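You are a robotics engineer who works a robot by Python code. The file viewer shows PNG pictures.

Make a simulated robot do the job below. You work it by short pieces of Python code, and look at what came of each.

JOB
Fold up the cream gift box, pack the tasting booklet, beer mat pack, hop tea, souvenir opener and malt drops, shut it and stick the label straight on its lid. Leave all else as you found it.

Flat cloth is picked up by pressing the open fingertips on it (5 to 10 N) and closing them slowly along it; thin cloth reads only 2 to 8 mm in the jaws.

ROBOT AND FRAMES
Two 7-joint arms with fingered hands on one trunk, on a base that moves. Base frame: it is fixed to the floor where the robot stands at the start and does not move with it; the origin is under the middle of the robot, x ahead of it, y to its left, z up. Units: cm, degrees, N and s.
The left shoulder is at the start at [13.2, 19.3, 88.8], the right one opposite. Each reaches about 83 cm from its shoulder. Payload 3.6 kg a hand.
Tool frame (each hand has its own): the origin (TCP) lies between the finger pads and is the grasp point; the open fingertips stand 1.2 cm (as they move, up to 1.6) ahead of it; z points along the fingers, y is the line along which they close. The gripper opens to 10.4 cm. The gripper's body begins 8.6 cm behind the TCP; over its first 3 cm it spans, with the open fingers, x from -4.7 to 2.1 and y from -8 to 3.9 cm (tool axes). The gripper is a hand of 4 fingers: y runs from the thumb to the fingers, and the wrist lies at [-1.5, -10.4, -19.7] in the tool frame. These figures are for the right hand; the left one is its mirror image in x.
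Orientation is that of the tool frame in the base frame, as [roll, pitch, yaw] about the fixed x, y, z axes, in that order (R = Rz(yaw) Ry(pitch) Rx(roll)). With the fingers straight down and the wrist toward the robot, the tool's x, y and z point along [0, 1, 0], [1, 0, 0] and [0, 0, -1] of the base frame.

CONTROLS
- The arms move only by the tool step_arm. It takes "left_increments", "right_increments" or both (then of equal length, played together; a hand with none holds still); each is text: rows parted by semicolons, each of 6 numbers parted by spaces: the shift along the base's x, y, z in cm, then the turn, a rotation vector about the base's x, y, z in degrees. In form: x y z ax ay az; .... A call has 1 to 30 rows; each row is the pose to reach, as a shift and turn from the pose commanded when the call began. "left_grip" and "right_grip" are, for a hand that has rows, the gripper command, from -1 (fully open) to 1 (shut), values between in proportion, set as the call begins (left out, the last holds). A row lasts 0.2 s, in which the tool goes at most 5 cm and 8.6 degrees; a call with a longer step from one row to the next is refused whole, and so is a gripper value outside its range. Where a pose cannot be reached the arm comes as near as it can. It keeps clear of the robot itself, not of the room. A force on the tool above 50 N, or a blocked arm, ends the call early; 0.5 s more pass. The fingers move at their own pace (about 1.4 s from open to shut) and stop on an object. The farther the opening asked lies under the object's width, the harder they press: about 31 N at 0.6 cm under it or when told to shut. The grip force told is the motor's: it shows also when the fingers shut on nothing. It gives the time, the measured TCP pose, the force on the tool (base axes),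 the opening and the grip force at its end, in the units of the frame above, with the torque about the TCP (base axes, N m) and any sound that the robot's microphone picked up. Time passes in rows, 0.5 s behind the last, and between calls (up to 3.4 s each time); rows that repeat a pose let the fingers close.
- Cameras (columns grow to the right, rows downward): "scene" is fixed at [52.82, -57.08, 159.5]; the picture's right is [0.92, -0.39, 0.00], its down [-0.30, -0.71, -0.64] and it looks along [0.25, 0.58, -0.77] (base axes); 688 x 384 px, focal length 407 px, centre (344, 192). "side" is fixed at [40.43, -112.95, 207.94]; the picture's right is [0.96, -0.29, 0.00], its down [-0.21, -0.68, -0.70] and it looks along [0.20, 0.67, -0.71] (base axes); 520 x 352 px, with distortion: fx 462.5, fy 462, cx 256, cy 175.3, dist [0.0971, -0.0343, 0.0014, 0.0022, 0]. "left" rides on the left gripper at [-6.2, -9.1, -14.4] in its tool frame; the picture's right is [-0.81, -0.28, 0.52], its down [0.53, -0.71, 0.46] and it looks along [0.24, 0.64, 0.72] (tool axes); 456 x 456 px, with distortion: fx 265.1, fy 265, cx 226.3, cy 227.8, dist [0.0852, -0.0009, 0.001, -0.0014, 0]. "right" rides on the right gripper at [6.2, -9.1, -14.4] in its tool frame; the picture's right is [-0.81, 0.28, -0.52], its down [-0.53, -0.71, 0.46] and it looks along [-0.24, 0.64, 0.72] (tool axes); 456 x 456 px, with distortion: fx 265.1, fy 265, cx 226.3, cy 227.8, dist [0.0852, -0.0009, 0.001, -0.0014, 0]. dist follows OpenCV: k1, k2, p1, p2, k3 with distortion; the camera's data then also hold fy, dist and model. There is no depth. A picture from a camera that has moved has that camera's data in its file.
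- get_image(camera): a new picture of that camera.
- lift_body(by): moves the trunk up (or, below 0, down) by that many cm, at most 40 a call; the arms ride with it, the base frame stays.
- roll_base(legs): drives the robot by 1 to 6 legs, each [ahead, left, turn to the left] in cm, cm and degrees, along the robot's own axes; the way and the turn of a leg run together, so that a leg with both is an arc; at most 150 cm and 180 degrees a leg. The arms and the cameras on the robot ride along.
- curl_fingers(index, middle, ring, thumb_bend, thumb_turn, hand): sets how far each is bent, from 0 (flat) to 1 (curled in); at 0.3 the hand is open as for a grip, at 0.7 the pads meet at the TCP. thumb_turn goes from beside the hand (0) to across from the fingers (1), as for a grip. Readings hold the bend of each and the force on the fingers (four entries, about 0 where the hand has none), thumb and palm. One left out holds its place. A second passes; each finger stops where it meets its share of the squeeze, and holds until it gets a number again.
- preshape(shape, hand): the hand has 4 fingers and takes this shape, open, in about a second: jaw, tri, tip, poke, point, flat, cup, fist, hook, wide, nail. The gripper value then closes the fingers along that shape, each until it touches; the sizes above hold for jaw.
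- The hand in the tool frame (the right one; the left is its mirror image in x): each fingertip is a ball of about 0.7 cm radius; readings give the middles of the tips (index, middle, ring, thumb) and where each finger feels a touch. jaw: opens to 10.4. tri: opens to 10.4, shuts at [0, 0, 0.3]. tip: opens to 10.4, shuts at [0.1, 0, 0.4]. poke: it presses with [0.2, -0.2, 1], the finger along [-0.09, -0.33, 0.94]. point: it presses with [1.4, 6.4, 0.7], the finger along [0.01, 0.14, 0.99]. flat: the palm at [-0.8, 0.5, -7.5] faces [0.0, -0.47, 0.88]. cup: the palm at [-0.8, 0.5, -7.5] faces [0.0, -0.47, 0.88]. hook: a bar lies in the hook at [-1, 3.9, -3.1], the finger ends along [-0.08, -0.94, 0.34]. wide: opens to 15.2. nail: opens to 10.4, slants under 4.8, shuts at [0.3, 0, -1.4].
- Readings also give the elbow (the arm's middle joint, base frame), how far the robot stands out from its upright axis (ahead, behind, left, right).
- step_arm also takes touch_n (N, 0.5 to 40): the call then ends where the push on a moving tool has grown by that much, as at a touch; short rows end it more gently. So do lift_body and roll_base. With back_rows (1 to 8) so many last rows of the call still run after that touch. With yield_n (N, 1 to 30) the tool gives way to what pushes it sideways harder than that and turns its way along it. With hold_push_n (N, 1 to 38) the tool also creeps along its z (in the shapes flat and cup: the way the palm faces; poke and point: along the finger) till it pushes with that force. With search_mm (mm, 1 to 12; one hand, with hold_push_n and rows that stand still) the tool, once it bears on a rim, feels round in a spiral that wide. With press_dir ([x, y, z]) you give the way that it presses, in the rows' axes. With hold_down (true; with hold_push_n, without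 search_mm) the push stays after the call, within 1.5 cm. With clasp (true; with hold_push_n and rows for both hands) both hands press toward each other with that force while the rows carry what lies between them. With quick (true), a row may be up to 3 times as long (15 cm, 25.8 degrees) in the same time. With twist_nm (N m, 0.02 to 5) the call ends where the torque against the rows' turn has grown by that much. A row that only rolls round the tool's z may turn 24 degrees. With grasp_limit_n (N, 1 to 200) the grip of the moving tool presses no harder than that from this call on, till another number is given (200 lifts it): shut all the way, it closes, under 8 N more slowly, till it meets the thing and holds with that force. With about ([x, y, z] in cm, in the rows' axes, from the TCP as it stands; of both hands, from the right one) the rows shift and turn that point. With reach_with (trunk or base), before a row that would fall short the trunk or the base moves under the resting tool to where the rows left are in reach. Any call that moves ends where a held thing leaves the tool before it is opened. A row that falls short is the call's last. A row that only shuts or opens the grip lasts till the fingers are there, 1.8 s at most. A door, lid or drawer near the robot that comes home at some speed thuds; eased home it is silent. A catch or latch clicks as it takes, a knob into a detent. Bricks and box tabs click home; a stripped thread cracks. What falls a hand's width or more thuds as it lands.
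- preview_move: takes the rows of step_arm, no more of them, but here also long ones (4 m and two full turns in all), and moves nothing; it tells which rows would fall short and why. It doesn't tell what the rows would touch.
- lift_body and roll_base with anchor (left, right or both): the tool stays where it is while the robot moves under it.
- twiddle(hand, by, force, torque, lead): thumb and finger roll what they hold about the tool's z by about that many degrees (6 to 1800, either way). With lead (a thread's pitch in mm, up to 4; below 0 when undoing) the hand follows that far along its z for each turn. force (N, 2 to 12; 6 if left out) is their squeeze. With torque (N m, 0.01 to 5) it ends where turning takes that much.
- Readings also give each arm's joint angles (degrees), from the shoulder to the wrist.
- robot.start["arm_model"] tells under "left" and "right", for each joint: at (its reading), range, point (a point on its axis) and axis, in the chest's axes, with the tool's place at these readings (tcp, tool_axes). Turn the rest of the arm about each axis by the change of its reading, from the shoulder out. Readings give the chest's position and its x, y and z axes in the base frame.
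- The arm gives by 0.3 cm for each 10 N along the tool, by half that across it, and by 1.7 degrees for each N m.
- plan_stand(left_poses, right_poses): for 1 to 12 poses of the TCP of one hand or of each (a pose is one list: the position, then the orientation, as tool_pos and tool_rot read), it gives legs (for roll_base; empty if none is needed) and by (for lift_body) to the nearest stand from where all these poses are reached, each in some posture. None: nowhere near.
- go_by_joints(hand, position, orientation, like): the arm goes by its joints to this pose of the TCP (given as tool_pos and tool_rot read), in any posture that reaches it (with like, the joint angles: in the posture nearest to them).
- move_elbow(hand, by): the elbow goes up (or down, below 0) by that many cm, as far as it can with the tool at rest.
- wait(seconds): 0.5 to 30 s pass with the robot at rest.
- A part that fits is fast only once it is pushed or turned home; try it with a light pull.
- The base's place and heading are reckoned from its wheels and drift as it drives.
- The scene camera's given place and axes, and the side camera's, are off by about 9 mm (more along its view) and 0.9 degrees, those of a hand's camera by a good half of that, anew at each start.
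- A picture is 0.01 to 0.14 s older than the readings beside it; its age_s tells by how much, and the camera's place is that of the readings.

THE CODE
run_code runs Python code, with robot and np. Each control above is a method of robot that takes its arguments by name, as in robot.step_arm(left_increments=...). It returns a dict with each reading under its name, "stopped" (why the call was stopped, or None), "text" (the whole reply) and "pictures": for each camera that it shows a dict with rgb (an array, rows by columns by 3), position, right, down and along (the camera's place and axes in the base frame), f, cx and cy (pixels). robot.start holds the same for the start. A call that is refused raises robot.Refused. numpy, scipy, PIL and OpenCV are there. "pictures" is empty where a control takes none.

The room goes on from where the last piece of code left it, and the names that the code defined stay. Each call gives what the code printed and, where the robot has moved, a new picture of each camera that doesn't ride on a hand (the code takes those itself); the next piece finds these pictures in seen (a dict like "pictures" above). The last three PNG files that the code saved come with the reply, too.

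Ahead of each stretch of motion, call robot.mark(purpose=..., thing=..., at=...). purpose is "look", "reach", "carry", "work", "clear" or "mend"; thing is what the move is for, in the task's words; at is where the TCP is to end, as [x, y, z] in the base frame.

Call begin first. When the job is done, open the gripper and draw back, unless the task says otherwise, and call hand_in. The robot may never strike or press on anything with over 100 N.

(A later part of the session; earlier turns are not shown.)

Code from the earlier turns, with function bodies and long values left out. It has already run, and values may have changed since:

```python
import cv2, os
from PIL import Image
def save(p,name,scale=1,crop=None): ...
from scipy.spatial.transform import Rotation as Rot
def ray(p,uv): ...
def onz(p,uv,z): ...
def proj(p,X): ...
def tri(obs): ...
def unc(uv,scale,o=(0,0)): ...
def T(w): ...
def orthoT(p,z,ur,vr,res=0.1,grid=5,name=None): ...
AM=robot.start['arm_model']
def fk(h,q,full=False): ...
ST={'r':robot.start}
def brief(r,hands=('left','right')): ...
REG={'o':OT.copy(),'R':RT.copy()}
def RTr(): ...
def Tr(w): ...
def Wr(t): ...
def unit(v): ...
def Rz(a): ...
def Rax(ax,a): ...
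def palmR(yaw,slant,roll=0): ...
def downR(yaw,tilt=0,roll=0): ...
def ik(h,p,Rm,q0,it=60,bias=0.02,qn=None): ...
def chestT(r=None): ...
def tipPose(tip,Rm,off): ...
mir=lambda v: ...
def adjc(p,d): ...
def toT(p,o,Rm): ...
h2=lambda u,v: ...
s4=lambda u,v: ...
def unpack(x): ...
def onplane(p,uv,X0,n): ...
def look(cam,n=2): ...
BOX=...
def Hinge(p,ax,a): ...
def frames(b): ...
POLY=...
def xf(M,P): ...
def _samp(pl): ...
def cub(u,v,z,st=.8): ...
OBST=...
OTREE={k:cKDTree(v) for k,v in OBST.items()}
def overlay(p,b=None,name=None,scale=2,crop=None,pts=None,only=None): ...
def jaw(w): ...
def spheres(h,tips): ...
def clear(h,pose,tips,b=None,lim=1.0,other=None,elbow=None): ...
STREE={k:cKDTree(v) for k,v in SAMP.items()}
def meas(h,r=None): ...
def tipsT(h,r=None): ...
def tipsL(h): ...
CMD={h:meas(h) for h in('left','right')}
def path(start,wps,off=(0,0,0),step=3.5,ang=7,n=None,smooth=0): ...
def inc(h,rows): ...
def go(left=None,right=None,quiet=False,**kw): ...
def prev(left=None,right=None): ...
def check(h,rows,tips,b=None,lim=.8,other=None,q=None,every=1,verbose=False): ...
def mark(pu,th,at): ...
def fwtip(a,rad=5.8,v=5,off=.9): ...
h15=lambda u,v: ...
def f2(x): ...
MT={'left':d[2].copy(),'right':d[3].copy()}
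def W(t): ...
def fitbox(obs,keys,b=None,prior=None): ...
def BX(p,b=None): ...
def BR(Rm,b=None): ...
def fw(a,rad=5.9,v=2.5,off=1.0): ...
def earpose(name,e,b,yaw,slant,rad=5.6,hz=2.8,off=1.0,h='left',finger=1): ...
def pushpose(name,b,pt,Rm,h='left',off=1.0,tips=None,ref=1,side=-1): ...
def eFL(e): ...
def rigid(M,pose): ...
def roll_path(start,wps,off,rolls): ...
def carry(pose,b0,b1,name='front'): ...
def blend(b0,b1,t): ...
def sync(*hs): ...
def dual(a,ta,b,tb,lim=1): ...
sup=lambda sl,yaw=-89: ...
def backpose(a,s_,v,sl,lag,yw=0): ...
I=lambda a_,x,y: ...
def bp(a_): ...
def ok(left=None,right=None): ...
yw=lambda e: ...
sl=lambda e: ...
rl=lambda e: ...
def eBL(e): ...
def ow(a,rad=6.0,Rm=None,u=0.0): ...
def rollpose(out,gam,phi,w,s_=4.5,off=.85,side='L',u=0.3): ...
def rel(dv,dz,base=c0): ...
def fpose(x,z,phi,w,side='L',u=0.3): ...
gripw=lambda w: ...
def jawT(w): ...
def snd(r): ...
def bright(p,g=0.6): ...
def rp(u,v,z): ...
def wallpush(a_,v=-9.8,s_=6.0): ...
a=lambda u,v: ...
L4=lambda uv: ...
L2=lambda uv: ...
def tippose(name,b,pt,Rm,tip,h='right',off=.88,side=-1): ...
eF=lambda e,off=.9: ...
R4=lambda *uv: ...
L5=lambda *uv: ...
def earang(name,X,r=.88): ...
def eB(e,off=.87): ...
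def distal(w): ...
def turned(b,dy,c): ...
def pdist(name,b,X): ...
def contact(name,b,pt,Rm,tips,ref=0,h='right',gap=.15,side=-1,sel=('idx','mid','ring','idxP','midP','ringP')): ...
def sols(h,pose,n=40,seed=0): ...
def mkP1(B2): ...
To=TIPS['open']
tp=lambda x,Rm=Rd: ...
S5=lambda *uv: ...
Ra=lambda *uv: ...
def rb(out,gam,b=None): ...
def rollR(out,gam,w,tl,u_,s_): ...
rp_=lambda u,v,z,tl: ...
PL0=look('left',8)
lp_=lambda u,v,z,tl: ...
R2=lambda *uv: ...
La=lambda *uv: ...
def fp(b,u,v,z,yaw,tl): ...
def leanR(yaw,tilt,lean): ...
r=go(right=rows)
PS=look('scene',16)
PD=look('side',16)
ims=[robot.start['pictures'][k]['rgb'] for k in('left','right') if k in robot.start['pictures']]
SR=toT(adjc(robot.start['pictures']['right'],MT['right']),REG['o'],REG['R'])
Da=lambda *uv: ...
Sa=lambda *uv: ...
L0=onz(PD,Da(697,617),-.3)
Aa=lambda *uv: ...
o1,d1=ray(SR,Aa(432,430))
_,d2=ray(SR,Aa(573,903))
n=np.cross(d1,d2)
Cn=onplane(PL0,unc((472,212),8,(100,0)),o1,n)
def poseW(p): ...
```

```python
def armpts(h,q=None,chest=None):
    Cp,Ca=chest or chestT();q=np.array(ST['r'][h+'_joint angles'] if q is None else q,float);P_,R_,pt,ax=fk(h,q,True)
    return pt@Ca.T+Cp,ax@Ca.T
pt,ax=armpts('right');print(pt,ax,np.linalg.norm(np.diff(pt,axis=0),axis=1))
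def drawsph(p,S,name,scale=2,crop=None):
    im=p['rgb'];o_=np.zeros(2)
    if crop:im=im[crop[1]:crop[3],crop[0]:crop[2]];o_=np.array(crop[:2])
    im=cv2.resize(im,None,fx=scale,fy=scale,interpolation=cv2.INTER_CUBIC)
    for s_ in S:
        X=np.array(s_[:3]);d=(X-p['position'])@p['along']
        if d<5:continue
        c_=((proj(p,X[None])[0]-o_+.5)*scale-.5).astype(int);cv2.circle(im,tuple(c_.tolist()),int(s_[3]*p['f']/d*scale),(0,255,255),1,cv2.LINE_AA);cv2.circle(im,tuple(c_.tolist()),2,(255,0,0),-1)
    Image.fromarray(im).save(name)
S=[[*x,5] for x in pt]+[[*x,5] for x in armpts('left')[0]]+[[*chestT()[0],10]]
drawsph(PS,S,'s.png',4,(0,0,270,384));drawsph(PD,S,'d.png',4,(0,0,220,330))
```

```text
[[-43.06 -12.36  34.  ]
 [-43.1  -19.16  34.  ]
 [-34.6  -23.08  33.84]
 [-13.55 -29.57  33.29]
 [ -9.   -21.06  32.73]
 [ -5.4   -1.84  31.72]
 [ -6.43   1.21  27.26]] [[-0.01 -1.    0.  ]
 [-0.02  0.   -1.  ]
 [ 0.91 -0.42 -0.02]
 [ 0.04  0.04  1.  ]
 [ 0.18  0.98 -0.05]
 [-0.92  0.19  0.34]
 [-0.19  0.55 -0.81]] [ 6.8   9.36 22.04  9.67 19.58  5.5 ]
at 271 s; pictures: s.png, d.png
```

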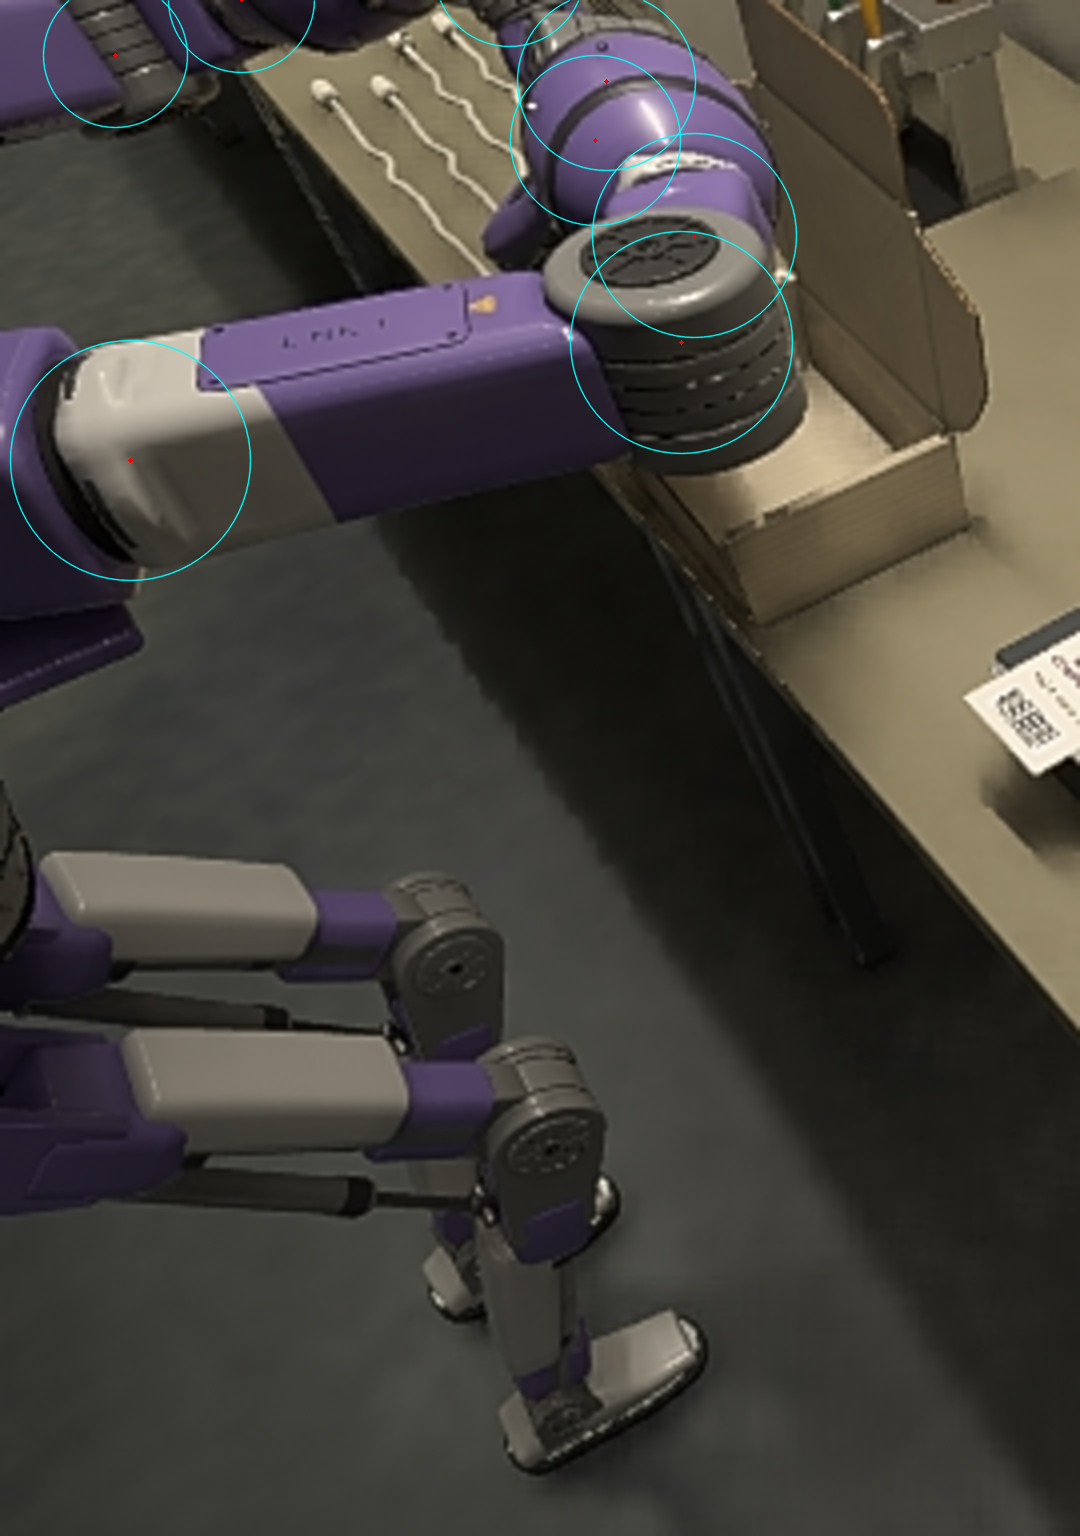

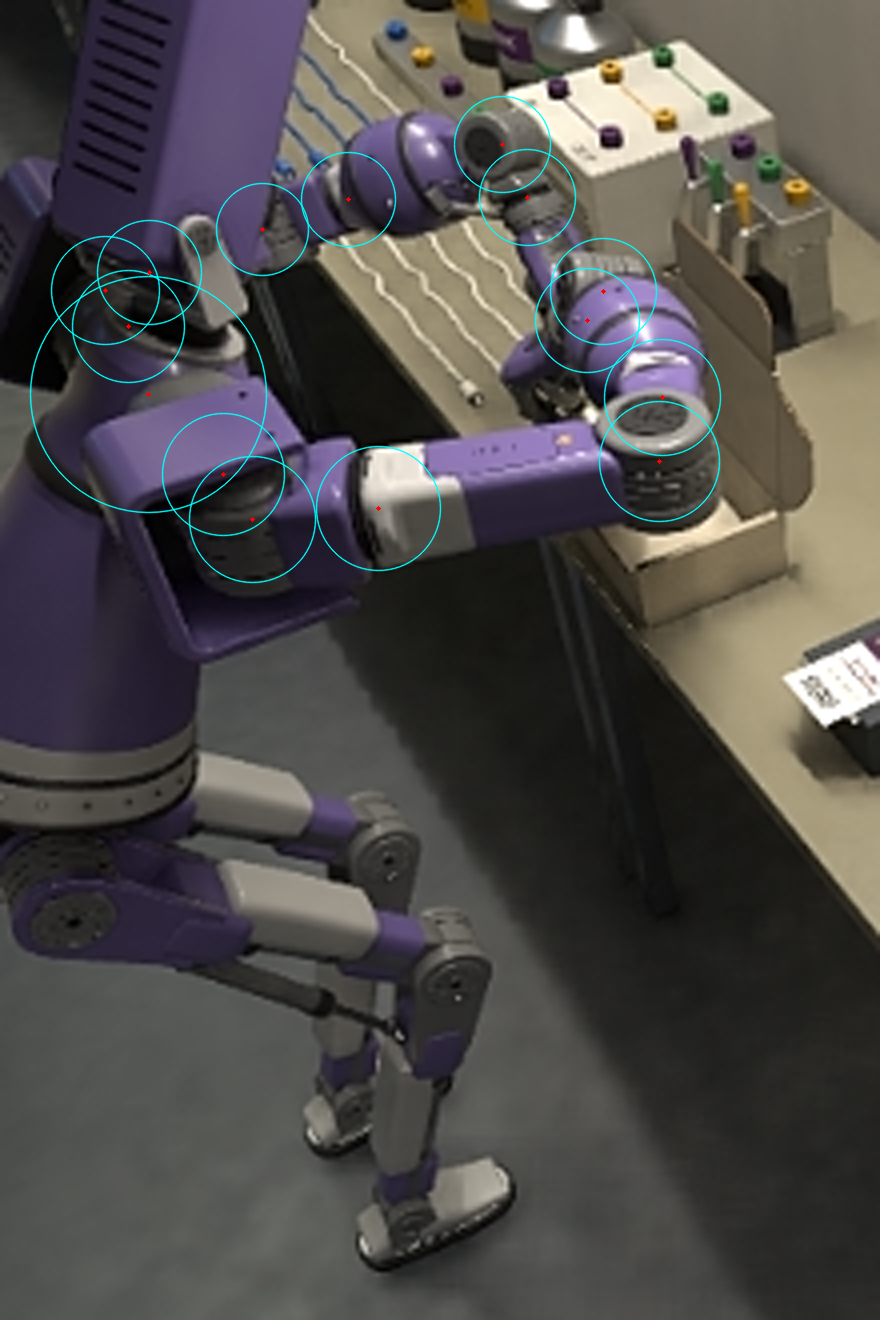

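```python
u4=lambda *uv:np.array(unc(uv,4))
print('knee R',tri([(PS,u4(549,1150)),(PD,u4(455,984))]),'knee L',tri([(PS,u4(455,968)),(PD,u4(389,860))]),'ankle',tri([(PS,u4(567,1418)),(PD,u4(410,1216))]),'toe',tri([(PS,u4(703,1350)),(PD,u4(512,1185))]))
print('thigh top front',tri([(PS,u4(395,1040)),(PD,u4(375,905))]),'thigh top rear',tri([(PS,u4(125,1040)),(PD,u4(225,868))]))
nv=np.array([0,1.,0])
print('hip',onplane(PD,u4(73,921),np.array([0,-15.,0]),nv))
for uv in((195,740),(197,770),(200,680),(247,345),(305,20),(262,200)):print('front outline',uv,onplane(PD,u4(*uv),np.array([0,-3.,0]),nv))
print(robot.start['chest position'],robot.start['chest axes'],robot.start['trunk travel left (down, up)'],robot.start['stands out'],Tr(np.r_[ST['r']['robot x, y, heading'][:2],0]))
```

```text
knee R (array([-40.65, -14.71, -33.82]), array([0.07, 0.07])) knee L (array([-39.95,   5.9 , -34.09]), array([0.07, 0.07])) ankle (array([-53.67, -13.59, -70.36]), array([0.25, 0.25])) toe (array([-42.12, -13.21, -75.49]), array([0.1, 0.1]))
thigh top front (array([-44.45,  -7.48, -24.07]), array([0.81, 0.81])) thigh top rear (array([-55.42,  -7.19, -11.29]), array([0.3, 0.3]))
hip [-68.   -15.    -2.31]
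front outline (195, 740) [-52.9   -3.     1.04]
front outline (197, 770) [-53.84  -3.    -2.5 ]
front outline (200, 680) [-50.4   -3.     7.49]
front outline (247, 345) [-36.61  -3.    38.49]
front outline (305, 20) [-24.54  -3.    62.79]
front outline (262, 200) [-31.76  -3.    50.15]
[11.7, 0.09, 90.1] [[0.722, 0.0, -0.6919], [0.0, 1.0, 0.0], [0.6919, 0.0, 0.722]] [-12.5, 41.1] [52.4, 29.9, 51.4, 50.3] [-50.65   0.04 -80.27]
at 271 s; pictures: none, as the robot has not moved
```

```python
from scipy.spatial import cKDTree
def slab(a,b_,c,d=None,st=.6):
    a,b_,c=map(np.array,(a,b_,c));n1=int(np.linalg.norm(b_-a)/st)+2;n2=int(np.linalg.norm(c-a)/st)+2
    s_,t=np.meshgrid(np.linspace(0,1,n1),np.linspace(0,1,n2));m=(s_+t<=1.001) if d=='tri' else np.ones_like(s_,bool)
    return a+s_[m][:,None]*(b_-a)+t[m][:,None]*(c-a)
BD=np.vstack([slab([17,-86.8,0],[17,-44.3,0],[31.9,-86.8,26.3]),slab([17.6,-86.8,0],[17.6,-44.3,0],[32.4,-86.8,26])]+[slab([18,v_,0],[36.6,v_,0],[25.6,v_,13.8],'tri') for v_ in(-86.5,-44.6)])
OBST['board']=BD;OTREE['board']=cKDTree(BD)
def armsph(h,q,chest,tips):
    Cp,Ca=chest;P_,R_,pt,ax=fk(h,q,True);pt=pt@Ca.T+Cp;P_=Ca@P_+Cp;R_=Ca@R_
    f=unit(pt[5]-pt[4]);S=[[*(pt[2]+(pt[3]-pt[2])*t),5.8] for t in(0,.25,.5,.75)]+[[*pt[3],7],[*(pt[3]+pt[4])/2,5],[*pt[4],5]]+[[*(pt[4]+f*d),r_] for d,r_ in((4,6.3),(7,6.4),(10,5.8),(14,4.6))]+[[*pt[5],5.2],[*pt[6],4.2]]
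    names=['upper']*4+['elbow']*3+['fore']*4+['w6','w7']
    N,Q=spheres(h,tips);m=N!='wrist';X=P_+Q[m,:3]@R_.T
    w_=P_+np.array([[-1.5 if h=='right' else 1.5,-5.6,-13.2]])@R_.T
    return np.array(names+list(N[m])+['cuff']),np.vstack([np.array(S),np.c_[X,Q[m,3]],np.c_[w_,3.4]])
def roomclear(h,q,chest,tips):
    N,S=armsph(h,q,chest,tips);d=OTREE['board'].query(S[:,:3])[0]-S[:,3];i=d.argmin();dw=50.3-S[:,0]-S[:,3];j=dw.argmin()
    return round(float(d[i]),1),str(N[i]),round(float(dw[j]),1),str(N[j])
C0=chestT();base0=np.array([-50.65,0.04,0])
def chest_at(u,v,hd=0,dz=0):
    Rh=Rz(hd+.4);return (np.array([u,v,dz])+Rh@(C0[0]-base0),Rh@C0[1])
def allsols(h,pose,chest,n=30,seed=0,qs=None):
    Cp,Ca=chest;rg=np.array(AM[h]['range']);rs=np.random.RandomState(seed);out=[]
    for i in range(n):
        q0=rg[:,0]+rs.rand(7)*(rg[:,1]-rg[:,0]);q,e=ik(h,Ca.T@(pose[0]-Cp),Ca.T@pose[1],q0,it=60,bias=0)
        if e<.1:out.append(q)
    return out
import time;t0=time.time()
for base in((-15.5,-66,0),(-16,-65,-10),(-16,-65,10)):
  ch=chest_at(*base)
  for uu,yw_,tl,ln in((43,91,0,0),(41,91,5,8),(43,91,5,12),(41,91,5,0)):
    pose=(np.array([uu,-74.4,.9]),leanR(yw_,tl,ln));ss=allsols('right',pose,ch,14)
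    res=sorted([(roomclear('right',q,ch,To),q) for q in ss],key=lambda x:-x[0][0])
    print(base,(uu,yw_,tl,ln),len(ss),res[0][0] if res else None,res[0][1].round(0) if res else '')
print(time.time()-t0)
```

```text
(-15.5, -66, 0) (43, 91, 0, 0) 7 (-0.5, 'fore', 0.4, 'w6') [102.  30. -82.  63. 111. -64. -68.]
(-15.5, -66, 0) (41, 91, 5, 8) 7 (0.6, 'fore', 5.0, 'w6') [ 95.  39. -76.  79. 105. -56. -67.]
(-15.5, -66, 0) (43, 91, 5, 12) 7 (0.7, 'fore', 4.1, 'ring') [ 97.  38. -78.  77. 106. -52. -71.]
(-15.5, -66, 0) (41, 91, 5, 0) 7 (0.7, 'fore', 2.4, 'w6') [ 92.  33. -68.  70. 105. -67. -67.]
(-16, -65, -10) (43, 91, 0, 0) 6 (-3.4, 'fore', 0.4, 'w6') [ 95.   7. -56.  43.  87. -80. -76.]
(-16, -65, -10) (41, 91, 5, 8) 6 (-0.9, 'fore', 5.0, 'w6') [ 91.  20. -63.  65.  95. -68. -73.]
(-16, -65, -10) (43, 91, 5, 12) 6 (-0.9, 'fore', 4.1, 'ring') [ 93.  19. -66.  62.  96. -64. -77.]
(-16, -65, -10) (41, 91, 5, 0) 5 (-1.9, 'fore', 2.4, 'w6') [ 90.  12. -52.  53.  89. -80. -74.]
(-16, -65, 10) (43, 91, 0, 0) 8 (-0.7, 'fore', 0.4, 'w6') [134.  -7. 147.  73.  82.  72.  39.]
(-16, -65, 10) (41, 91, 5, 8) 7 (-0.5, 'fore', 5.0, 'w6') [ 64.  40. -27.  87.  82. -77. -65.]
(-16, -65, 10) (43, 91, 5, 12) 9 (0.1, 'fore', 4.1, 'ring') [-57. 129.  57.  85. -36.  33.  91.]
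(-16, -65, 10) (41, 91, 5, 0) 6 (-0.3, 'fore', 2.4, 'w6') [ 131.   43. -139.   79.  -14.   41.   84.]
8.795037984848022
at 271 s; pictures: none, as the robot has not moved
```

```python
Sa=lambda *uv:np.array(unc(uv,4,(300,160)))
bk=[((492,395),(321,647)),((656,517),(434,741)),((511,689),(302,843)),((345,551),(191,742))]
for a,b_ in bk:print('book',onz(PS,Sa(*a),.1),onz(PD,Da(*b_),.1),tri([(PS,Sa(*a)),(PD,Da(*b_))])[0])
te=[((319,624),(163,785)),((454,704),(252,846)),((406,790),(208,896)),((267,706),(113,832))]
for a,b_ in te:print('tea',onz(PS,Sa(*a),1.5),onz(PD,Da(*b_),1.5))
print('tin',onz(PS,Sa(134,514),1.6),onz(PS,Sa(77,517),1.6),onz(PS,Sa(191,513),1.6))
for a in((130,206),(123,236),(268,230),(257,262),(335,250),(325,288)):print('opener',onz(PS,Sa(*a),.4))
orthoT(PS,.2,(-13,20),(-92,-44),.04,5,'o.png')
S5=lambda *uv:np.array(unc(uv,5,(130,40)));save(PS,'s.png',5,(130,40,290,200))
```

```text
book [ 12.52 -73.54   0.1 ] [ 12.41 -73.68   0.1 ] [ 12.7  -73.41  -0.34]
book [ 13.58 -83.93   0.1 ] [ 13.6 -84.1   0.1] [ 13.88 -83.85  -0.42]
book [  1.18 -85.08   0.1 ] [  1.38 -85.32   0.1 ] [  1.57 -84.99  -0.57]
book [  0.1 -74.8   0.1] [  0.23 -74.94   0.1 ] [  0.36 -74.68  -0.37]
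tea [ -4.05 -77.07   1.5 ] [ -3.93 -77.41   1.5 ]
tea [ -1.95 -84.02   1.5 ] [ -2.02 -84.35   1.5 ]
tea [ -6.48 -85.29   1.5 ] [ -6.51 -85.66   1.5 ]
tea [ -8.67 -78.36   1.5 ] [ -8.68 -78.47   1.5 ]
tin [ -7.18 -66.81   1.6 ] [ -9.47 -65.06   1.6 ] [ -4.96 -68.65   1.6 ]
opener [  5.63 -50.99   0.4 ]
opener [  3.93 -52.41   0.4 ]
opener [ 10.64 -57.61   0.4 ]
opener [  8.61 -58.86   0.4 ]
opener [ 12.61 -61.19   0.4 ]
opener [ 10.33 -62.71   0.4 ]
at 271 s; pictures: o.png, s.png
```

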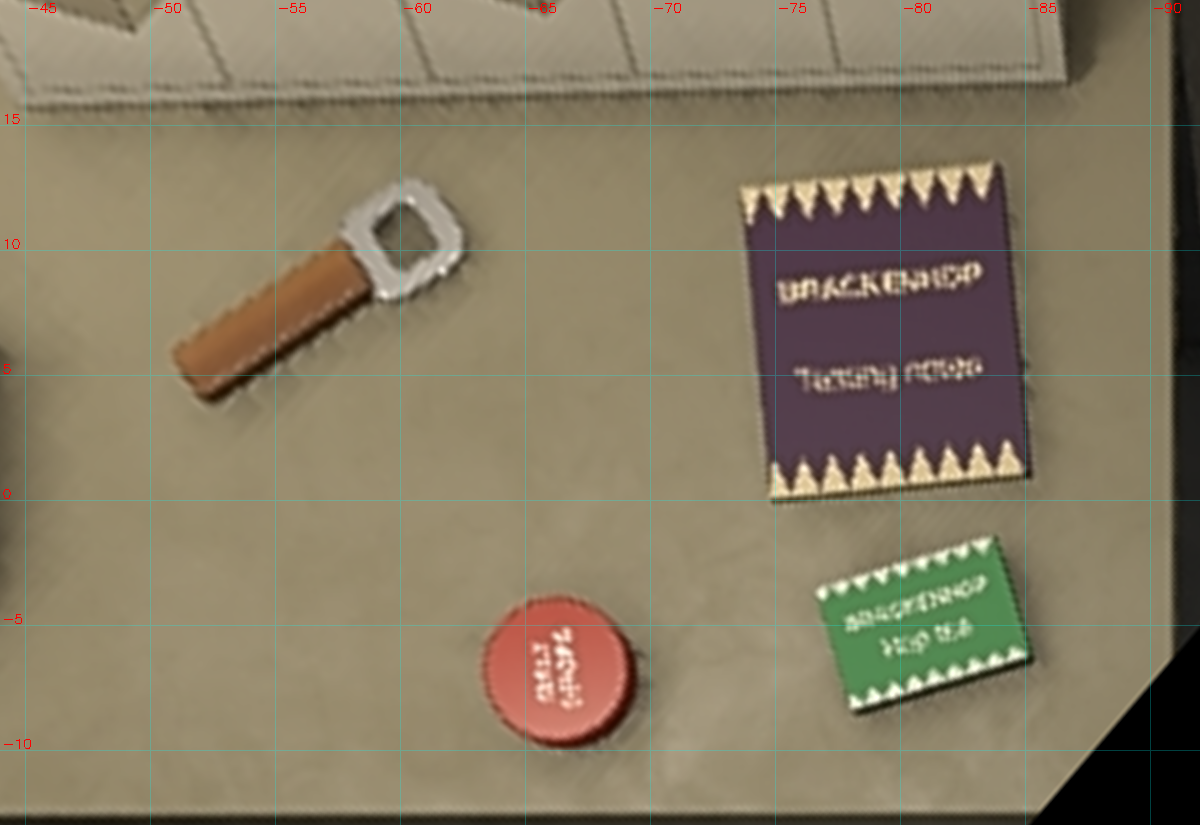

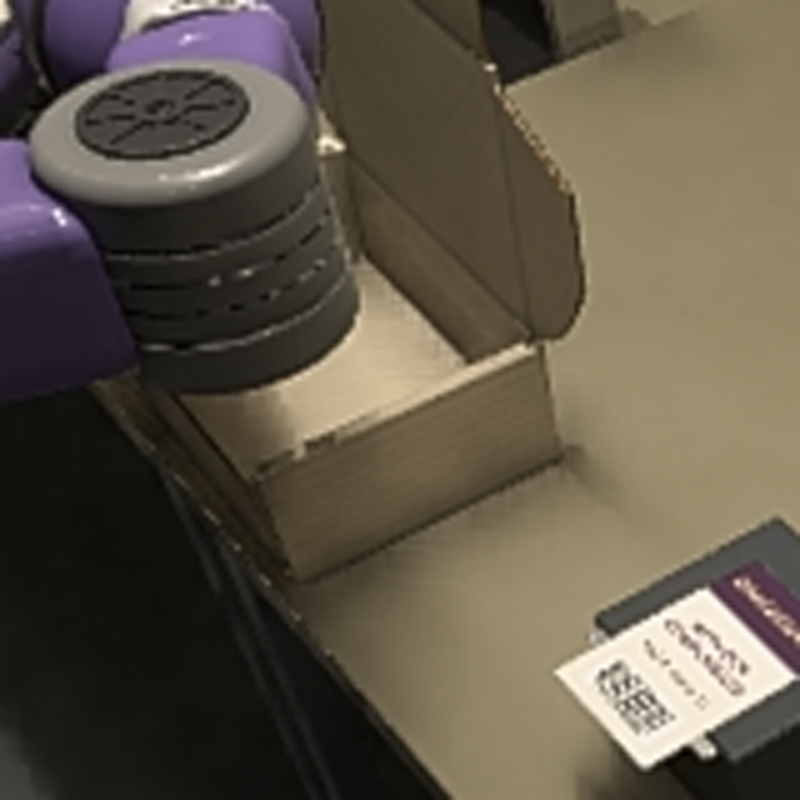

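```python
obs=[(PS,'outR',(-8.1,-12.05),S5(302,581)),(PS,'outR',(8.1,-12.05),S5(561,460)),(PS,'outR',(8.1,-19.8),S5(540,345)),(PS,'outR',(-8.1,-19.8),S5(259,477)),(PS,'tuck',(31.2,-10.7),S5(492,67))]
BOX.update(s1L=85,s2L=95,outL=90)
b=fitbox(obs,['u','v','yaw','back'],BOX);BOX.update(b);Bi=np.linalg.inv(frames(BOX)['base'])
A1=(-44,-24);dA=np.array([A1[0]+50.65,A1[1]-.04,0])
BK=np.array([6.85,-79.35,0]);RBK=downR(-84.3,0)
sync()
rowsR=path(CMD['right'],[(np.array([-11,3,17]),leanR(122,4,8)),(np.array([-17,-12,23]),downR(105,4))],step=4,smooth=1)
rowsL=path(CMD['left'],[(np.array([-8,24,22]),downR(-85,0)),(np.array([-22,41,40]),downR(-60,10))],step=4.4,smooth=1)
qR=check('right',rowsR,jawT(.4),BOX,1.5);qL=check('left',rowsL,jawT(4.5),BOX,1.5);dual(rowsL,jawT(4.5),rowsR,jawT(.4));print(ok(rowsL,rowsR),len(rowsL),len(rowsR))
tg=(BK+[0,2,14]-dA,RBK)
sols('right',tg)
chA=chest_at(*A1)
for nm,pose in(('book',(BK+[0,0,.8],RBK)),('box',(BX([.3,2.8,1.2]),BR(downR(0,0)))),('boxhigh',(BX([-1,2.8,13]),BR(downR(0,0))))):
    print(nm,[q.round(0).tolist() for q in allsols('right',pose,chA,10)])
```

```text
{'u': -2.9, 'v': -0.2, 'yaw': -1.4, 'back': 86.6} res [-0.1  0.7  1.2 -1.1 -0.1  0.1 -0.5 -0.1  0.   0. ]
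    6 [-17. -12.  23.] {}  [128.  66. -83. 127. -50.  70. 134.]
    9 [-22.  41.  40.] {}  [ 85. 118. -28.  97. 154. -93. -56.]
True 10 7
    [-66. 108.  97.  88.  51. -97.  97.] elbow [-31. -48.  33.] margin 0
    [ -66.  108.   97.   88. -129.   97.  -83.] elbow [-31. -48.  33.] margin 0
    [-35. 111.  56.  88.  63. -88. 103.] elbow [-31. -48.  38.] margin 27
    [-13. 124.  18.  88.  79. -71. 109.] elbow [-29. -45.  45.] margin 23
    [-11. 147.  -9.  88. 103. -46. 109.] elbow [-24. -37.  52.] margin 0
    [-11. 131.   8.  88. -95.  64. -70.] elbow [-28. -43.  48.] margin 16
    [  71.   53.  -13.   88. -164.  113. -108.] elbow [-28. -44.  21.] margin 0
    [  71.   28.   15.   88.  -22. -112.   43.] elbow [-23. -35.  15.] margin 3
    [  78.   14.   30.   88.  137.  103. -152.] elbow [-19. -28.  16.] margin 12
    [  86.   67.  -44.   88.   38. -105.   88.] elbow [-30. -47.  28.] margin 10
    [  89.   68.  -49.   88. -140.  104.  -90.] elbow [-31. -47.  29.] margin 11
    [ 99.  -7.  63.  88. -74. -76.  12.] elbow [-13. -18.  24.] margin 16
    [ 104.   -9.   70.   88.  100.   70. -169.] elbow [-13. -17.  27.] margin 3
    [ 136.   -9.  111.   88. -118.  -36.   17.] elbow [-13. -17.  42.] margin 14
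    [ 139.   -8.  115.   88.   57.   34. -160.] elbow [-13. -18.  43.] margin 12
    [ 158.   65. -143.   88. -111.   81.  -74.] elbow [-30. -47.  41.] margin 4
    [158.   8. 143.  88. 163. -24.  73.] elbow [-17. -25.  51.] margin 1
book [[64.0, 59.0, -31.0, 79.0, -153.0, 91.0, -91.0], [-37.0, 125.0, 22.0, 79.0, 73.0, -56.0, 118.0], [139.0, 14.0, 147.0, 79.0, 156.0, -15.0, 87.0], [138.0, 60.0, -147.0, 79.0, -113.0, 62.0, -65.0], [76.0, 3.0, 52.0, 79.0, -52.0, -76.0, 28.0], [88.0, -4.0, 71.0, 79.0, -67.0, -62.0, 20.0], [70.0, 8.0, 42.0, 79.0, -44.0, -82.0, 34.0], [-37.0, 125.0, 21.0, 79.0, -107.0, 56.0, -62.0]]
box []
boxhigh []
at 271 s; pictures: scene, side
```

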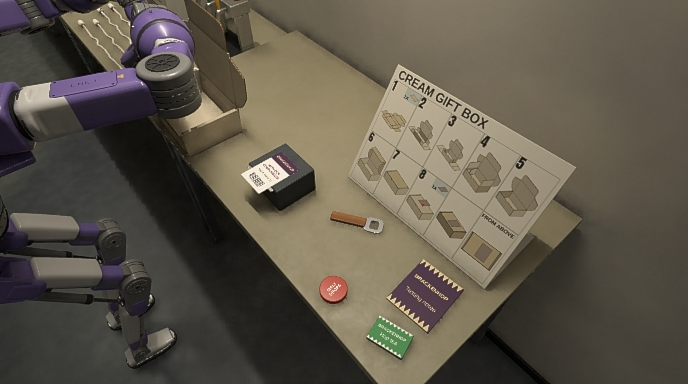

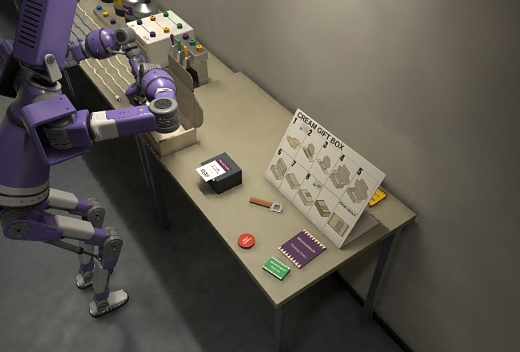

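```python
import inspect, time
PS=look('scene',4);PD=look('side',4)
save(PS,'s.png',2);save(PD,'d.png',2.5)
print(AM['right']['range'])
print(C0[0],C0[1])
```

```text
[[-66.0, 170.0], [-23.0, 147.0], [-147.0, 147.0], [2.0, 144.0], [-164.0, 164.0], [-115.0, 115.0], [-172.0, 172.0]]
[-44.72   0.11  35.  ] [[ 0.87  0.01  0.5 ]
 [-0.01  1.   -0.  ]
 [-0.5   0.    0.87]]
at 271 s; pictures: s.png, d.png
```

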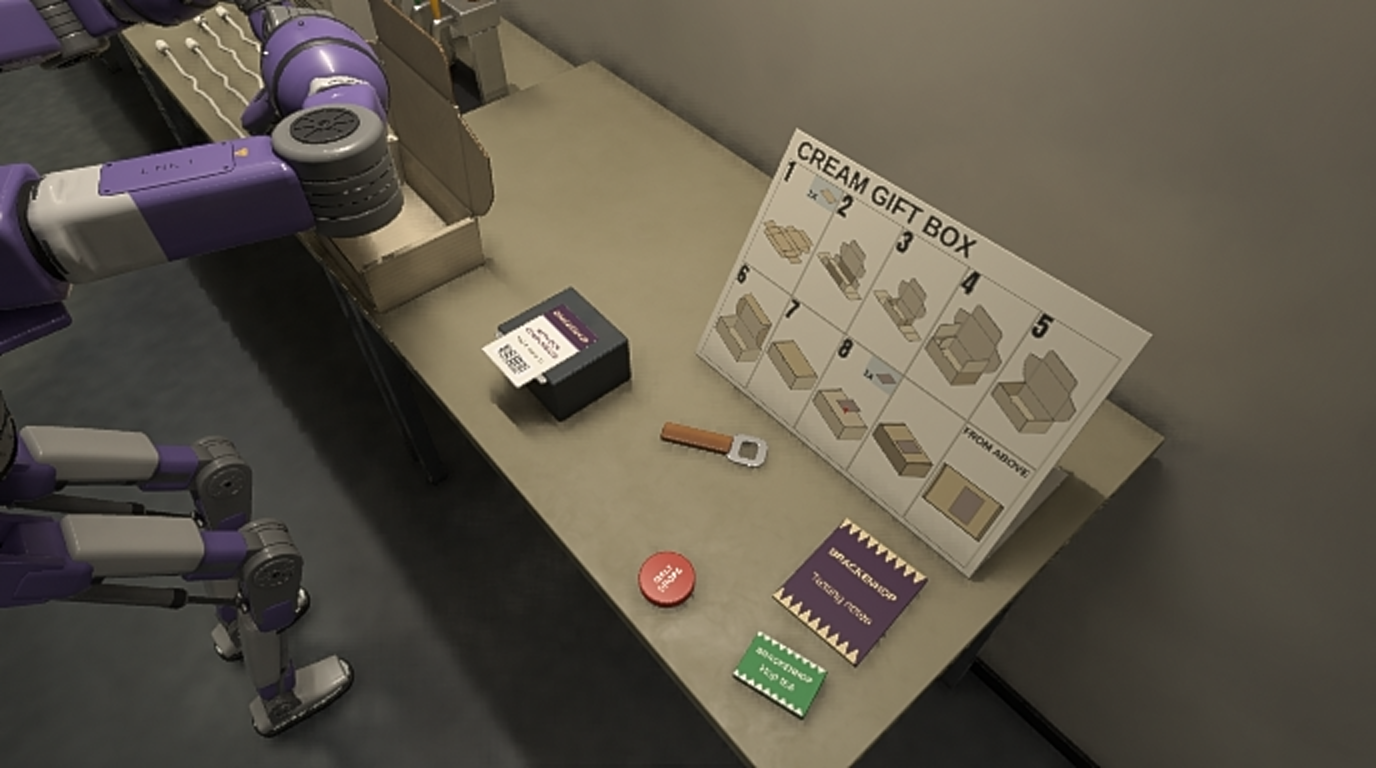

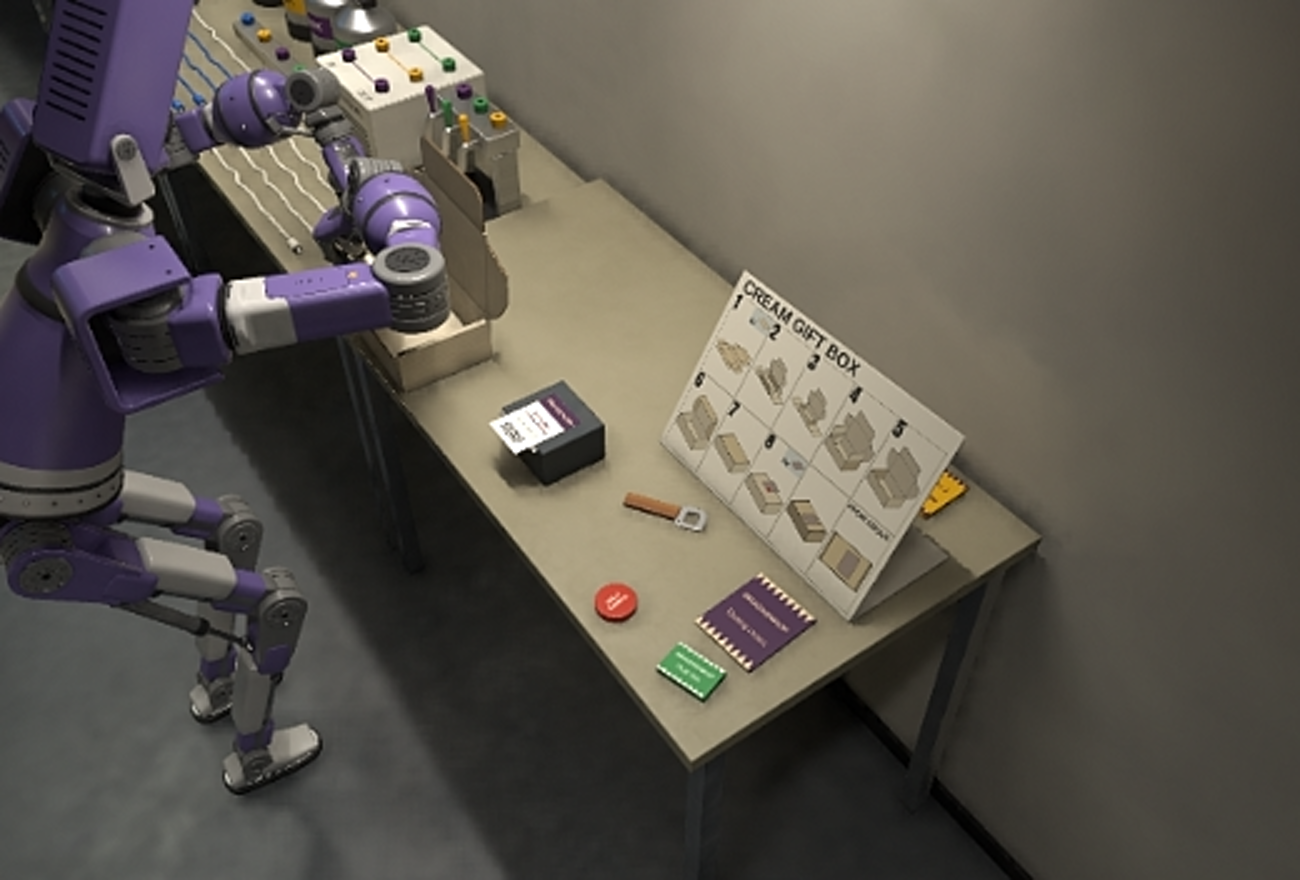

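```python
RG=np.array(AM['right']['range'])
def marg(q,h='right'):
    rg=np.array(AM[h]['range']);m=np.minimum(q-rg[:,0],rg[:,1]-q);return m.min()
def best(h,pose,ch,n=8):
    ss=allsols(h,pose,ch,n)
    if not ss:return -1,None
    q=max(ss,key=lambda q:marg(q,h));return marg(q,h),q
t0=time.time()
P_={'bk-':(BK+[0,0,.8],downR(-84.3)),'bk+':(BK+[0,0,.8],downR(95.7)),'box90':(BX([.9,-2.6,1.2]),BR(downR(90))),'box90h':(BX([-.5,-2.6,12]),BR(downR(90)))}
for base in[(-44,-24,0),(-44,-20,0),(-40,-18,0),(-40,-14,0),(-36,-14,0),(-42,-22,10),(-38,-22,10),(-34,-22,10),(-34,-28,20),(-32,-30,25)]:
    ch=chest_at(*base);s=''
    for k,p in P_.items():
        m,q=best('right',p,ch,6);s+=f" {k}:{m:.0f}"+(f"(q4 {q[3]:.0f},q2 {q[1]:.0f})" if q is not None else '')
    print(base,s)
print(time.time()-t0)
```

```text
(-44, -24, 0)  bk-:26(q4 79,q2 3) bk+:-1 box90:4(q4 85,q2 1) box90h:5(q4 94,q2 -5)
(-44, -20, 0)  bk-:30(q4 71,q2 7) bk+:-1 box90:4(q4 92,q2 -3) box90h:3(q4 101,q2 2)
(-40, -18, 0)  bk-:31(q4 78,q2 8) bk+:-1 box90:6(q4 104,q2 -9) box90h:5(q4 112,q2 14)
(-40, -14, 0)  bk-:37(q4 68,q2 14) bk+:-1 box90:4(q4 110,q2 -3) box90h:1(q4 118,q2 6)
(-36, -14, 0)  bk-:37(q4 78,q2 83) bk+:-1 box90:2(q4 117,q2 -8) box90h:14(q4 125,q2 21)
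(-42, -22, 10)  bk-:36(q4 85,q2 88) bk+:-1 box90:2(q4 103,q2 19) box90h:10(q4 111,q2 17)
(-38, -22, 10)  bk-:36(q4 94,q2 95) bk+:-1 box90:19(q4 110,q2 17) box90h:26(q4 117,q2 14)
(-34, -22, 10)  bk-:33(q4 102,q2 101) bk+:-1 box90:28(q4 116,q2 14) box90h:20(q4 124,q2 9)
(-34, -28, 20)  bk-:29(q4 113,q2 6) bk+:25(q4 52,q2 98) box90:28(q4 113,q2 12) box90h:18(q4 120,q2 6)
(-32, -30, 25)  bk-:25(q4 119,q2 8) bk+:29(q4 63,q2 110) box90:2(q4 115,q2 -11) box90h:-1
12.34840440750122
at 271 s; pictures: none, as the robot has not moved
```

```python
def allclear(h,q,chest,tips,b=None,skip=()):
    N,S=armsph(h,q,chest,tips);X=S[:,:3];rr=S[:,3];res={};F=frames(b or BOX)
    for k in POLY:
        d=STREE[k].query(xf(np.linalg.inv(F[k]),X))[0]-rr;i=d.argmin();res[k]=(round(float(d[i]),1),str(N[i]))
    for k,t in OTREE.items():
        d=t.query(X)[0]-rr;i=d.argmin();res[k]=(round(float(d[i]),1),str(N[i]))
    d=50.3-X[:,0]-rr;i=d.argmin();res['wall']=(round(float(d[i]),1),str(N[i]))
    return sorted([(v[0],k,v[1]) for k,v in res.items() if k not in skip])[:3]
def fkT(h,q,chest):
    Cp,Ca=chest;P_,R_,pt,ax=fk(h,q,True);return Ca@P_+Cp,Ca@R_,pt@Ca.T+Cp
A1=(-41,-15,0);Bst=(-15.5,-66,0);dA=np.array([A1[0]+50.65,A1[1]-.04,0])
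print('qL',qL.round(0),'elbow',fkT('left',qL,C0)[2][3],'qR',qR.round(0))
for t in np.linspace(0,1,7):
    bs=np.array(A1)*(1-t)+np.array(Bst)*t
    print(bs.round(0),allclear('left',qL,chest_at(*bs),jawT(4.5)))
tg=(BK+[-1,2,15]-dA,RBK);sols('right',tg)
r=robot.preview_move(right_increments=inc('right',rowsR),left_increments=inc('left',rowsL));print(r['text'])
```

```text
qL [ 85. 118. -28.  97. 154. -93. -56.] elbow [-52.28  47.6   43.82] qR [128.  66. -83. 127. -50.  70. 134.]
[-41. -15.   0.] [(24.2, 'tuck', 'ring'), (26.4, 'flapL', 'ring'), (27.0, 'lid', 'ring')]
[-37. -24.   0.] [(16.9, 'tuck', 'ring'), (21.1, 'lid', 'ring'), (21.8, 'flapL', 'ring')]
[-32. -32.   0.] [(12.2, 'tuck', 'ring'), (18.3, 'lid', 'ring'), (19.2, 'flapL', 'ring')]
[-28. -40.   0.] [(10.1, 'tuck', 'ring'), (16.9, 'lid', 'mid'), (19.6, 'flapL', 'th')]
[-24. -49.   0.] [(9.1, 'tuck', 'mid'), (15.9, 'lid', 'th'), (17.3, 'flapR', 'mid')]
[-20. -57.   0.] [(9.2, 'tuck', 'th'), (15.6, 'lid', 'th'), (16.4, 'flapR', 'th')]
[-16. -66.   0.] [(14.9, 'tuck', 'th'), (19.4, 'lid', 'th'), (19.5, 'flapR', 'th')]
    [-66. 100.  99.  81.  52. -89.  85.] elbow [-35. -49.  34.] margin 0
    [ -57.  100.   88.   81. -127.   88.  -95.] elbow [-35. -49.  34.] margin 9
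    [ -36.  101.   62.   81. -122.   84.  -92.] elbow [-35. -49.  36.] margin 30
    [-10. 147. -27.  81. 120. -33.  89.] elbow [-25. -38.  52.] margin 0
    [ -9. 108.  25.  81.  68. -75.  92.] elbow [-34. -49.  41.] margin 39
    [ -5. 137. -16.  81. -78.  44. -85.] elbow [-28. -41.  50.] margin 10
    [  64.   58.    1.   81. -164.  105. -120.] elbow [-32. -46.  22.] margin 0
    [  65.   64.   -9.   81.   25. -103.   67.] elbow [-33. -47.  24.] margin 12
    [  73.   32.   28.   81.  -24. -103.   31.] elbow [-24. -37.  17.] margin 12
    [  93.   11.   56.   81.  121.   83. -171.] elbow [-15. -28.  22.] margin 1
    [ 98.  79. -62.  81.  48. -91.  82.] elbow [-35. -49.  32.] margin 24
    [  99.   79.  -64.   81. -131.   91.  -97.] elbow [-35. -49.  32.] margin 24
    [103.   6.  69.  81. -71. -72.   3.] elbow [-13. -25.  26.] margin 29
    [ 147.   10.  121.   81.   43.   27. -162.] elbow [-15. -27.  46.] margin 10
    [ 150.   79. -126.   81. -121.   83.  -91.] elbow [-35. -49.  37.] margin 20
    [160.  20. 138.  81. 164. -23.  61.] elbow [-20. -32.  51.] margin 0
Traceback (most recent call last):
  File "code159", line 17, in <module>
    r=robot.preview_move(right_increments=inc('right',rowsR),left_increments=inc('left',rowsL));print(r['text'])
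Refused: give rows for one hand, or as many for the one as for the other
at 271 s; pictures: none, as the robot has not moved
```

```python
chA=chest_at(*A1)
tgT=(BK+[-1,2,15],RBK)
qg,e=ik('right',chA[1].T@(tgT[0]-chA[0]),chA[1].T@tgT[1],[98,79,-62,81,48,-91,82]);print(qg.round(0),e)
for ch,nm in((C0,'before'),(chA,'after')):
  print(nm)
  p0=fkT('right',qR,ch)[0];p1=fkT('right',qg,ch)[0]
  for t in np.linspace(0,1,9):
    q=qR*(1-t)+qg*t;p,Rm,pt=fkT('right',q,ch);dev=np.linalg.norm(np.cross(p-p0,unit(p1-p0)))
    print(round(t,2),p.round(0),Rm[:,2].round(1),'dev',round(dev),allclear('right',q,ch,jawT(.4)))
# alternative: stay in the flipped branch
rows=path(rowsR[-1],[(np.array([-20,-25,24]),downR(40,4)),(np.array([-14,-45,22]),downR(-30,0)),tg],step=4.5,ang=8)
print(len(rows));check('right',rows,jawT(.4),BOX,1.5,q=qR,verbose=True)
```

```text
[ 98.  80. -62.  81.  49. -91.  83.] 2.579660948679688e-10
before
0.0 [-17. -12.  23.] [-0.   0.1 -1. ] dev 0 [(14.9, 'front', 'mid'), (15.0, 'outR', 'mid'), (15.0, 's1R', 'ring')]
0.12 [-11.  -7.  29.] [ 0.   0.5 -0.9] dev 9 [(15.2, 'tuck', 'ring'), (16.1, 'lid', 'ring'), (17.0, 'flapR', 'ring')]
0.25 [-3. -8. 36.] [ 0.3  0.7 -0.7] dev 19 [(8.8, 'tuck', 'ring'), (14.3, 'lid', 'ring'), (15.2, 'flapR', 'th')]
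0.38 [  7. -15.  40.] [ 0.5  0.7 -0.5] dev 29 [(9.5, 'tuck', 'th'), (15.7, 'lid', 'th'), (16.5, 'flapR', 'th')]
0.5 [ 14. -26.  40.] [ 0.8  0.5 -0.4] dev 34 [(18.8, 'tuck', 'th'), (21.8, 'flapR', 'th'), (22.6, 'lid', 'th')]
0.62 [ 17. -40.  36.] [ 0.8  0.2 -0.5] dev 32 [(16.7, 'board', 'ring'), (22.9, 'flapR', 'cam'), (23.0, 'tuck', 'cam')]
0.75 [ 14. -52.  29.] [ 0.7 -0.1 -0.7] dev 24 [(15.3, 'board', 'idx'), (23.1, 'disp', 'th'), (23.8, 'label', 'fore')]
0.88 [  6. -60.  21.] [ 0.4 -0.1 -0.9] dev 12 [(18.1, 'board', 'idx'), (19.9, 'table', 'th'), (20.3, 'disp', 'th')]
1.0 [ -4. -63.  15.] [ 0.  0. -1.] dev 0 [(14.1, 'table', 'mid'), (19.4, 'disp', 'th'), (21.4, 'label', 'th')]
after
0.0 [ -7. -27.  23.] [-0.   0.1 -1. ] dev 0 [(12.6, 'flapR', 'ring'), (15.3, 'disp', 'th'), (15.3, 'label', 'th')]
0.12 [ -2. -22.  29.] [ 0.   0.5 -0.9] dev 9 [(10.7, 'flapR', 'ring'), (11.0, 'tuck', 'ring'), (12.3, 'lid', 'ring')]
0.25 [  7. -23.  36.] [ 0.2  0.7 -0.7] dev 19 [(12.0, 'tuck', 'idx'), (14.8, 'flapR', 'th'), (15.8, 'lid', 'th')]
0.38 [ 16. -29.  40.] [ 0.5  0.7 -0.5] dev 29 [(22.2, 'tuck', 'th'), (22.9, 'board', 'ring'), (23.7, 'flapR', 'th')]
0.5 [ 24. -41.  40.] [ 0.8  0.5 -0.4] dev 34 [(14.8, 'board', 'ring'), (24.0, 'wall', 'ring'), (26.5, 'disp', 'fore')]
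0.62 [ 27. -55.  36.] [ 0.8  0.2 -0.5] dev 32 [(9.8, 'board', 'th'), (21.7, 'wall', 'idx'), (26.9, 'disp', 'fore')]
0.75 [ 24. -67.  29.] [ 0.7 -0.1 -0.7] dev 24 [(6.6, 'board', 'idx'), (24.3, 'wall', 'idx'), (27.5, 'table', 'elbow')]
0.88 [ 16. -75.  21.] [ 0.4 -0.1 -0.9] dev 12 [(9.3, 'board', 'idx'), (19.9, 'table', 'th'), (28.6, 'disp', 'fore')]
1.0 [  6. -77.  15.] [ 0.  0. -1.] dev 0 [(14.1, 'table', 'mid'), (15.6, 'board', 'idx'), (29.8, 'disp', 'fore')]
24
    0 [-17.4 -13.6  23.1] {}  [129.  72. -83. 131. -52.  68. 140.]
    1 [-17.7 -15.2  23.2] {}  [130.  78. -83. 134. -54.  66. 145.]
    2 [-18.1 -16.7  23.4] {}  [132.  83. -83. 137. -56.  65. 151.]
    3 [-18.5 -18.3  23.5] {}  [132.  89. -82. 139. -59.  65. 157.]
    4 [-18.8 -19.9  23.6] {}  [133.  94. -81. 141. -61.  65. 163.]
    5 [-19.2 -21.5  23.7] {}  [134.  98. -80. 143. -64.  65. 169.]
    6 [-19.5 -23.   23.8] {} IK 0.4 [120. 103. -66. 144. -64.  63. 172.]
    7 [-19.9 -24.6  24. ] {} IK 0.9 [ 99. 112. -49. 144. -62.  56. 172.]
    8 [-19.5 -26.7  23.8] {} IK 0.7 [ 86. 121. -43. 144. -60.  47. 172.]
    9 [-18.8 -29.   23.6] {} IK 0.4 [ 76. 131. -40. 144. -57.  36. 172.]
    10 [-18.1 -31.2  23.4] {}  [ 67. 140. -40. 144. -53.  25. 172.]
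    11 [-17.5 -33.5  23.2] {}  [ 59. 146. -41. 143. -49.  18. 172.]
    12 [-16.8 -35.7  22.9] {} IK 0.8 [ 56. 147. -43. 139. -45.  16. 172.]
    13 [-16.1 -38.   22.7] {} IK 1.7 [ 53. 147. -44. 136. -41.  14. 172.]
    14 [-15.4 -40.2  22.5] {} IK 2.5 [ 49. 147. -46. 132. -37.  12. 172.]
    15 [-14.8 -42.5  22.3] {} IK 3.3 [ 45. 147. -47. 128. -31.  10. 172.]
    16 [-14.1 -44.7  22. ] {} IK 4.0 [ 40. 147. -48. 125. -25.   8. 172.]
    17 [-12.7 -47.2  21.1] {} IK 4.3 [ 33. 147. -47. 122. -17.   4. 172.]
    18 [-11.2 -49.7  20.1] {} IK 4.4 [ 26. 147. -46. 118.  -8.  -0. 172.]
    19 [ -9.7 -52.2  19.1] {} IK 4.6 [ 19. 147. -45. 114.   1.  -3. 172.]
    20 [ -8.2 -54.8  18.1] {} IK 4.8 [ 12. 147. -43. 110.  10.  -5. 172.]
    21 [ -6.8 -57.3  17. ] {} IK 5.1 [  5. 147. -42. 105.  20.  -6. 172.]
    22 [ -5.3 -59.8  16. ] {} IK 5.7 [ -2. 147. -40. 100.  29.  -6. 172.]
    23 [ -3.8 -62.3  15. ] {} IK 6.5 [ -8. 147. -39.  94.  39.  -6. 172.]
at 271 s; pictures: none, as the robot has not moved
```

```python
mark('clear','cream gift box',rowsR[-1][0])
r=go(rowsL,rowsR)
print(snd(r) if callable(snd) else '')
```

```text
left err [ 0.06  0.05 -0.03] 0.6
   right err [0.14 0.12 0.18] 0.4
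t=274.1 stopped=None
 L T=[-21.94  41.05  39.97] F=[-0.03  0.22 -1.  ] w=4.55 g=0.0 q=[ 89. 115. -29.  96. 151. -95. -53.] ff=[0.0, 0.1, 0.1, 0.0, 0.0, 0.0]
 R T=[-16.86 -11.88  23.18] F=[0.56 0.45 0.2 ] w=0.3 g=0.0 q=[128.  66. -82. 127. -50.  70. 134.] ff=[0.0, 0.0, 0.0, 0.0, 0.0, 0.1]
 left joints allow a turn about the tool's z of: [50.0, -210.0]
 right joints allow a turn about the tool's z of: [30.0, -200.0]
[]
None
at 274 s; pictures: scene, side
```

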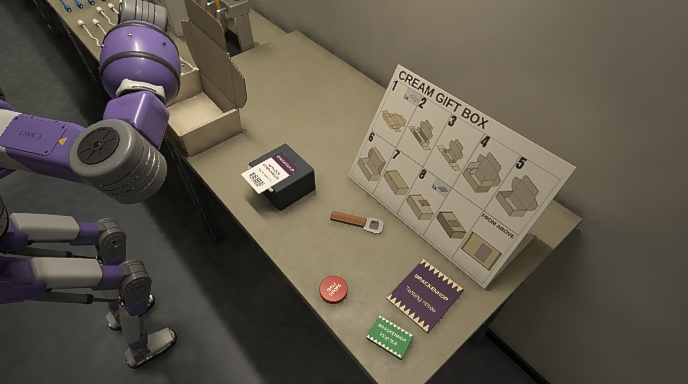

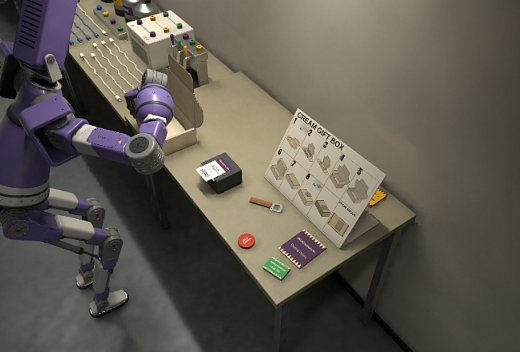

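```python
PR=look('right',3);PL=look('left',3);PS=look('scene',3)
overlay(PR,BOX,'r.png',2);overlay(PL,BOX,'l.png',2);save(PS,'s.png',5,(130,20,290,180))
print(REG)
```

```text
{'o': array([50.37, 44.05, 80.27]), 'R': array([[ 0.95, -0.3 ,  0.  ],
       [ 0.3 ,  0.95,  0.  ],
       [ 0.  ,  0.  ,  1.  ]])}
at 274 s; pictures: r.png, l.png, s.png
```

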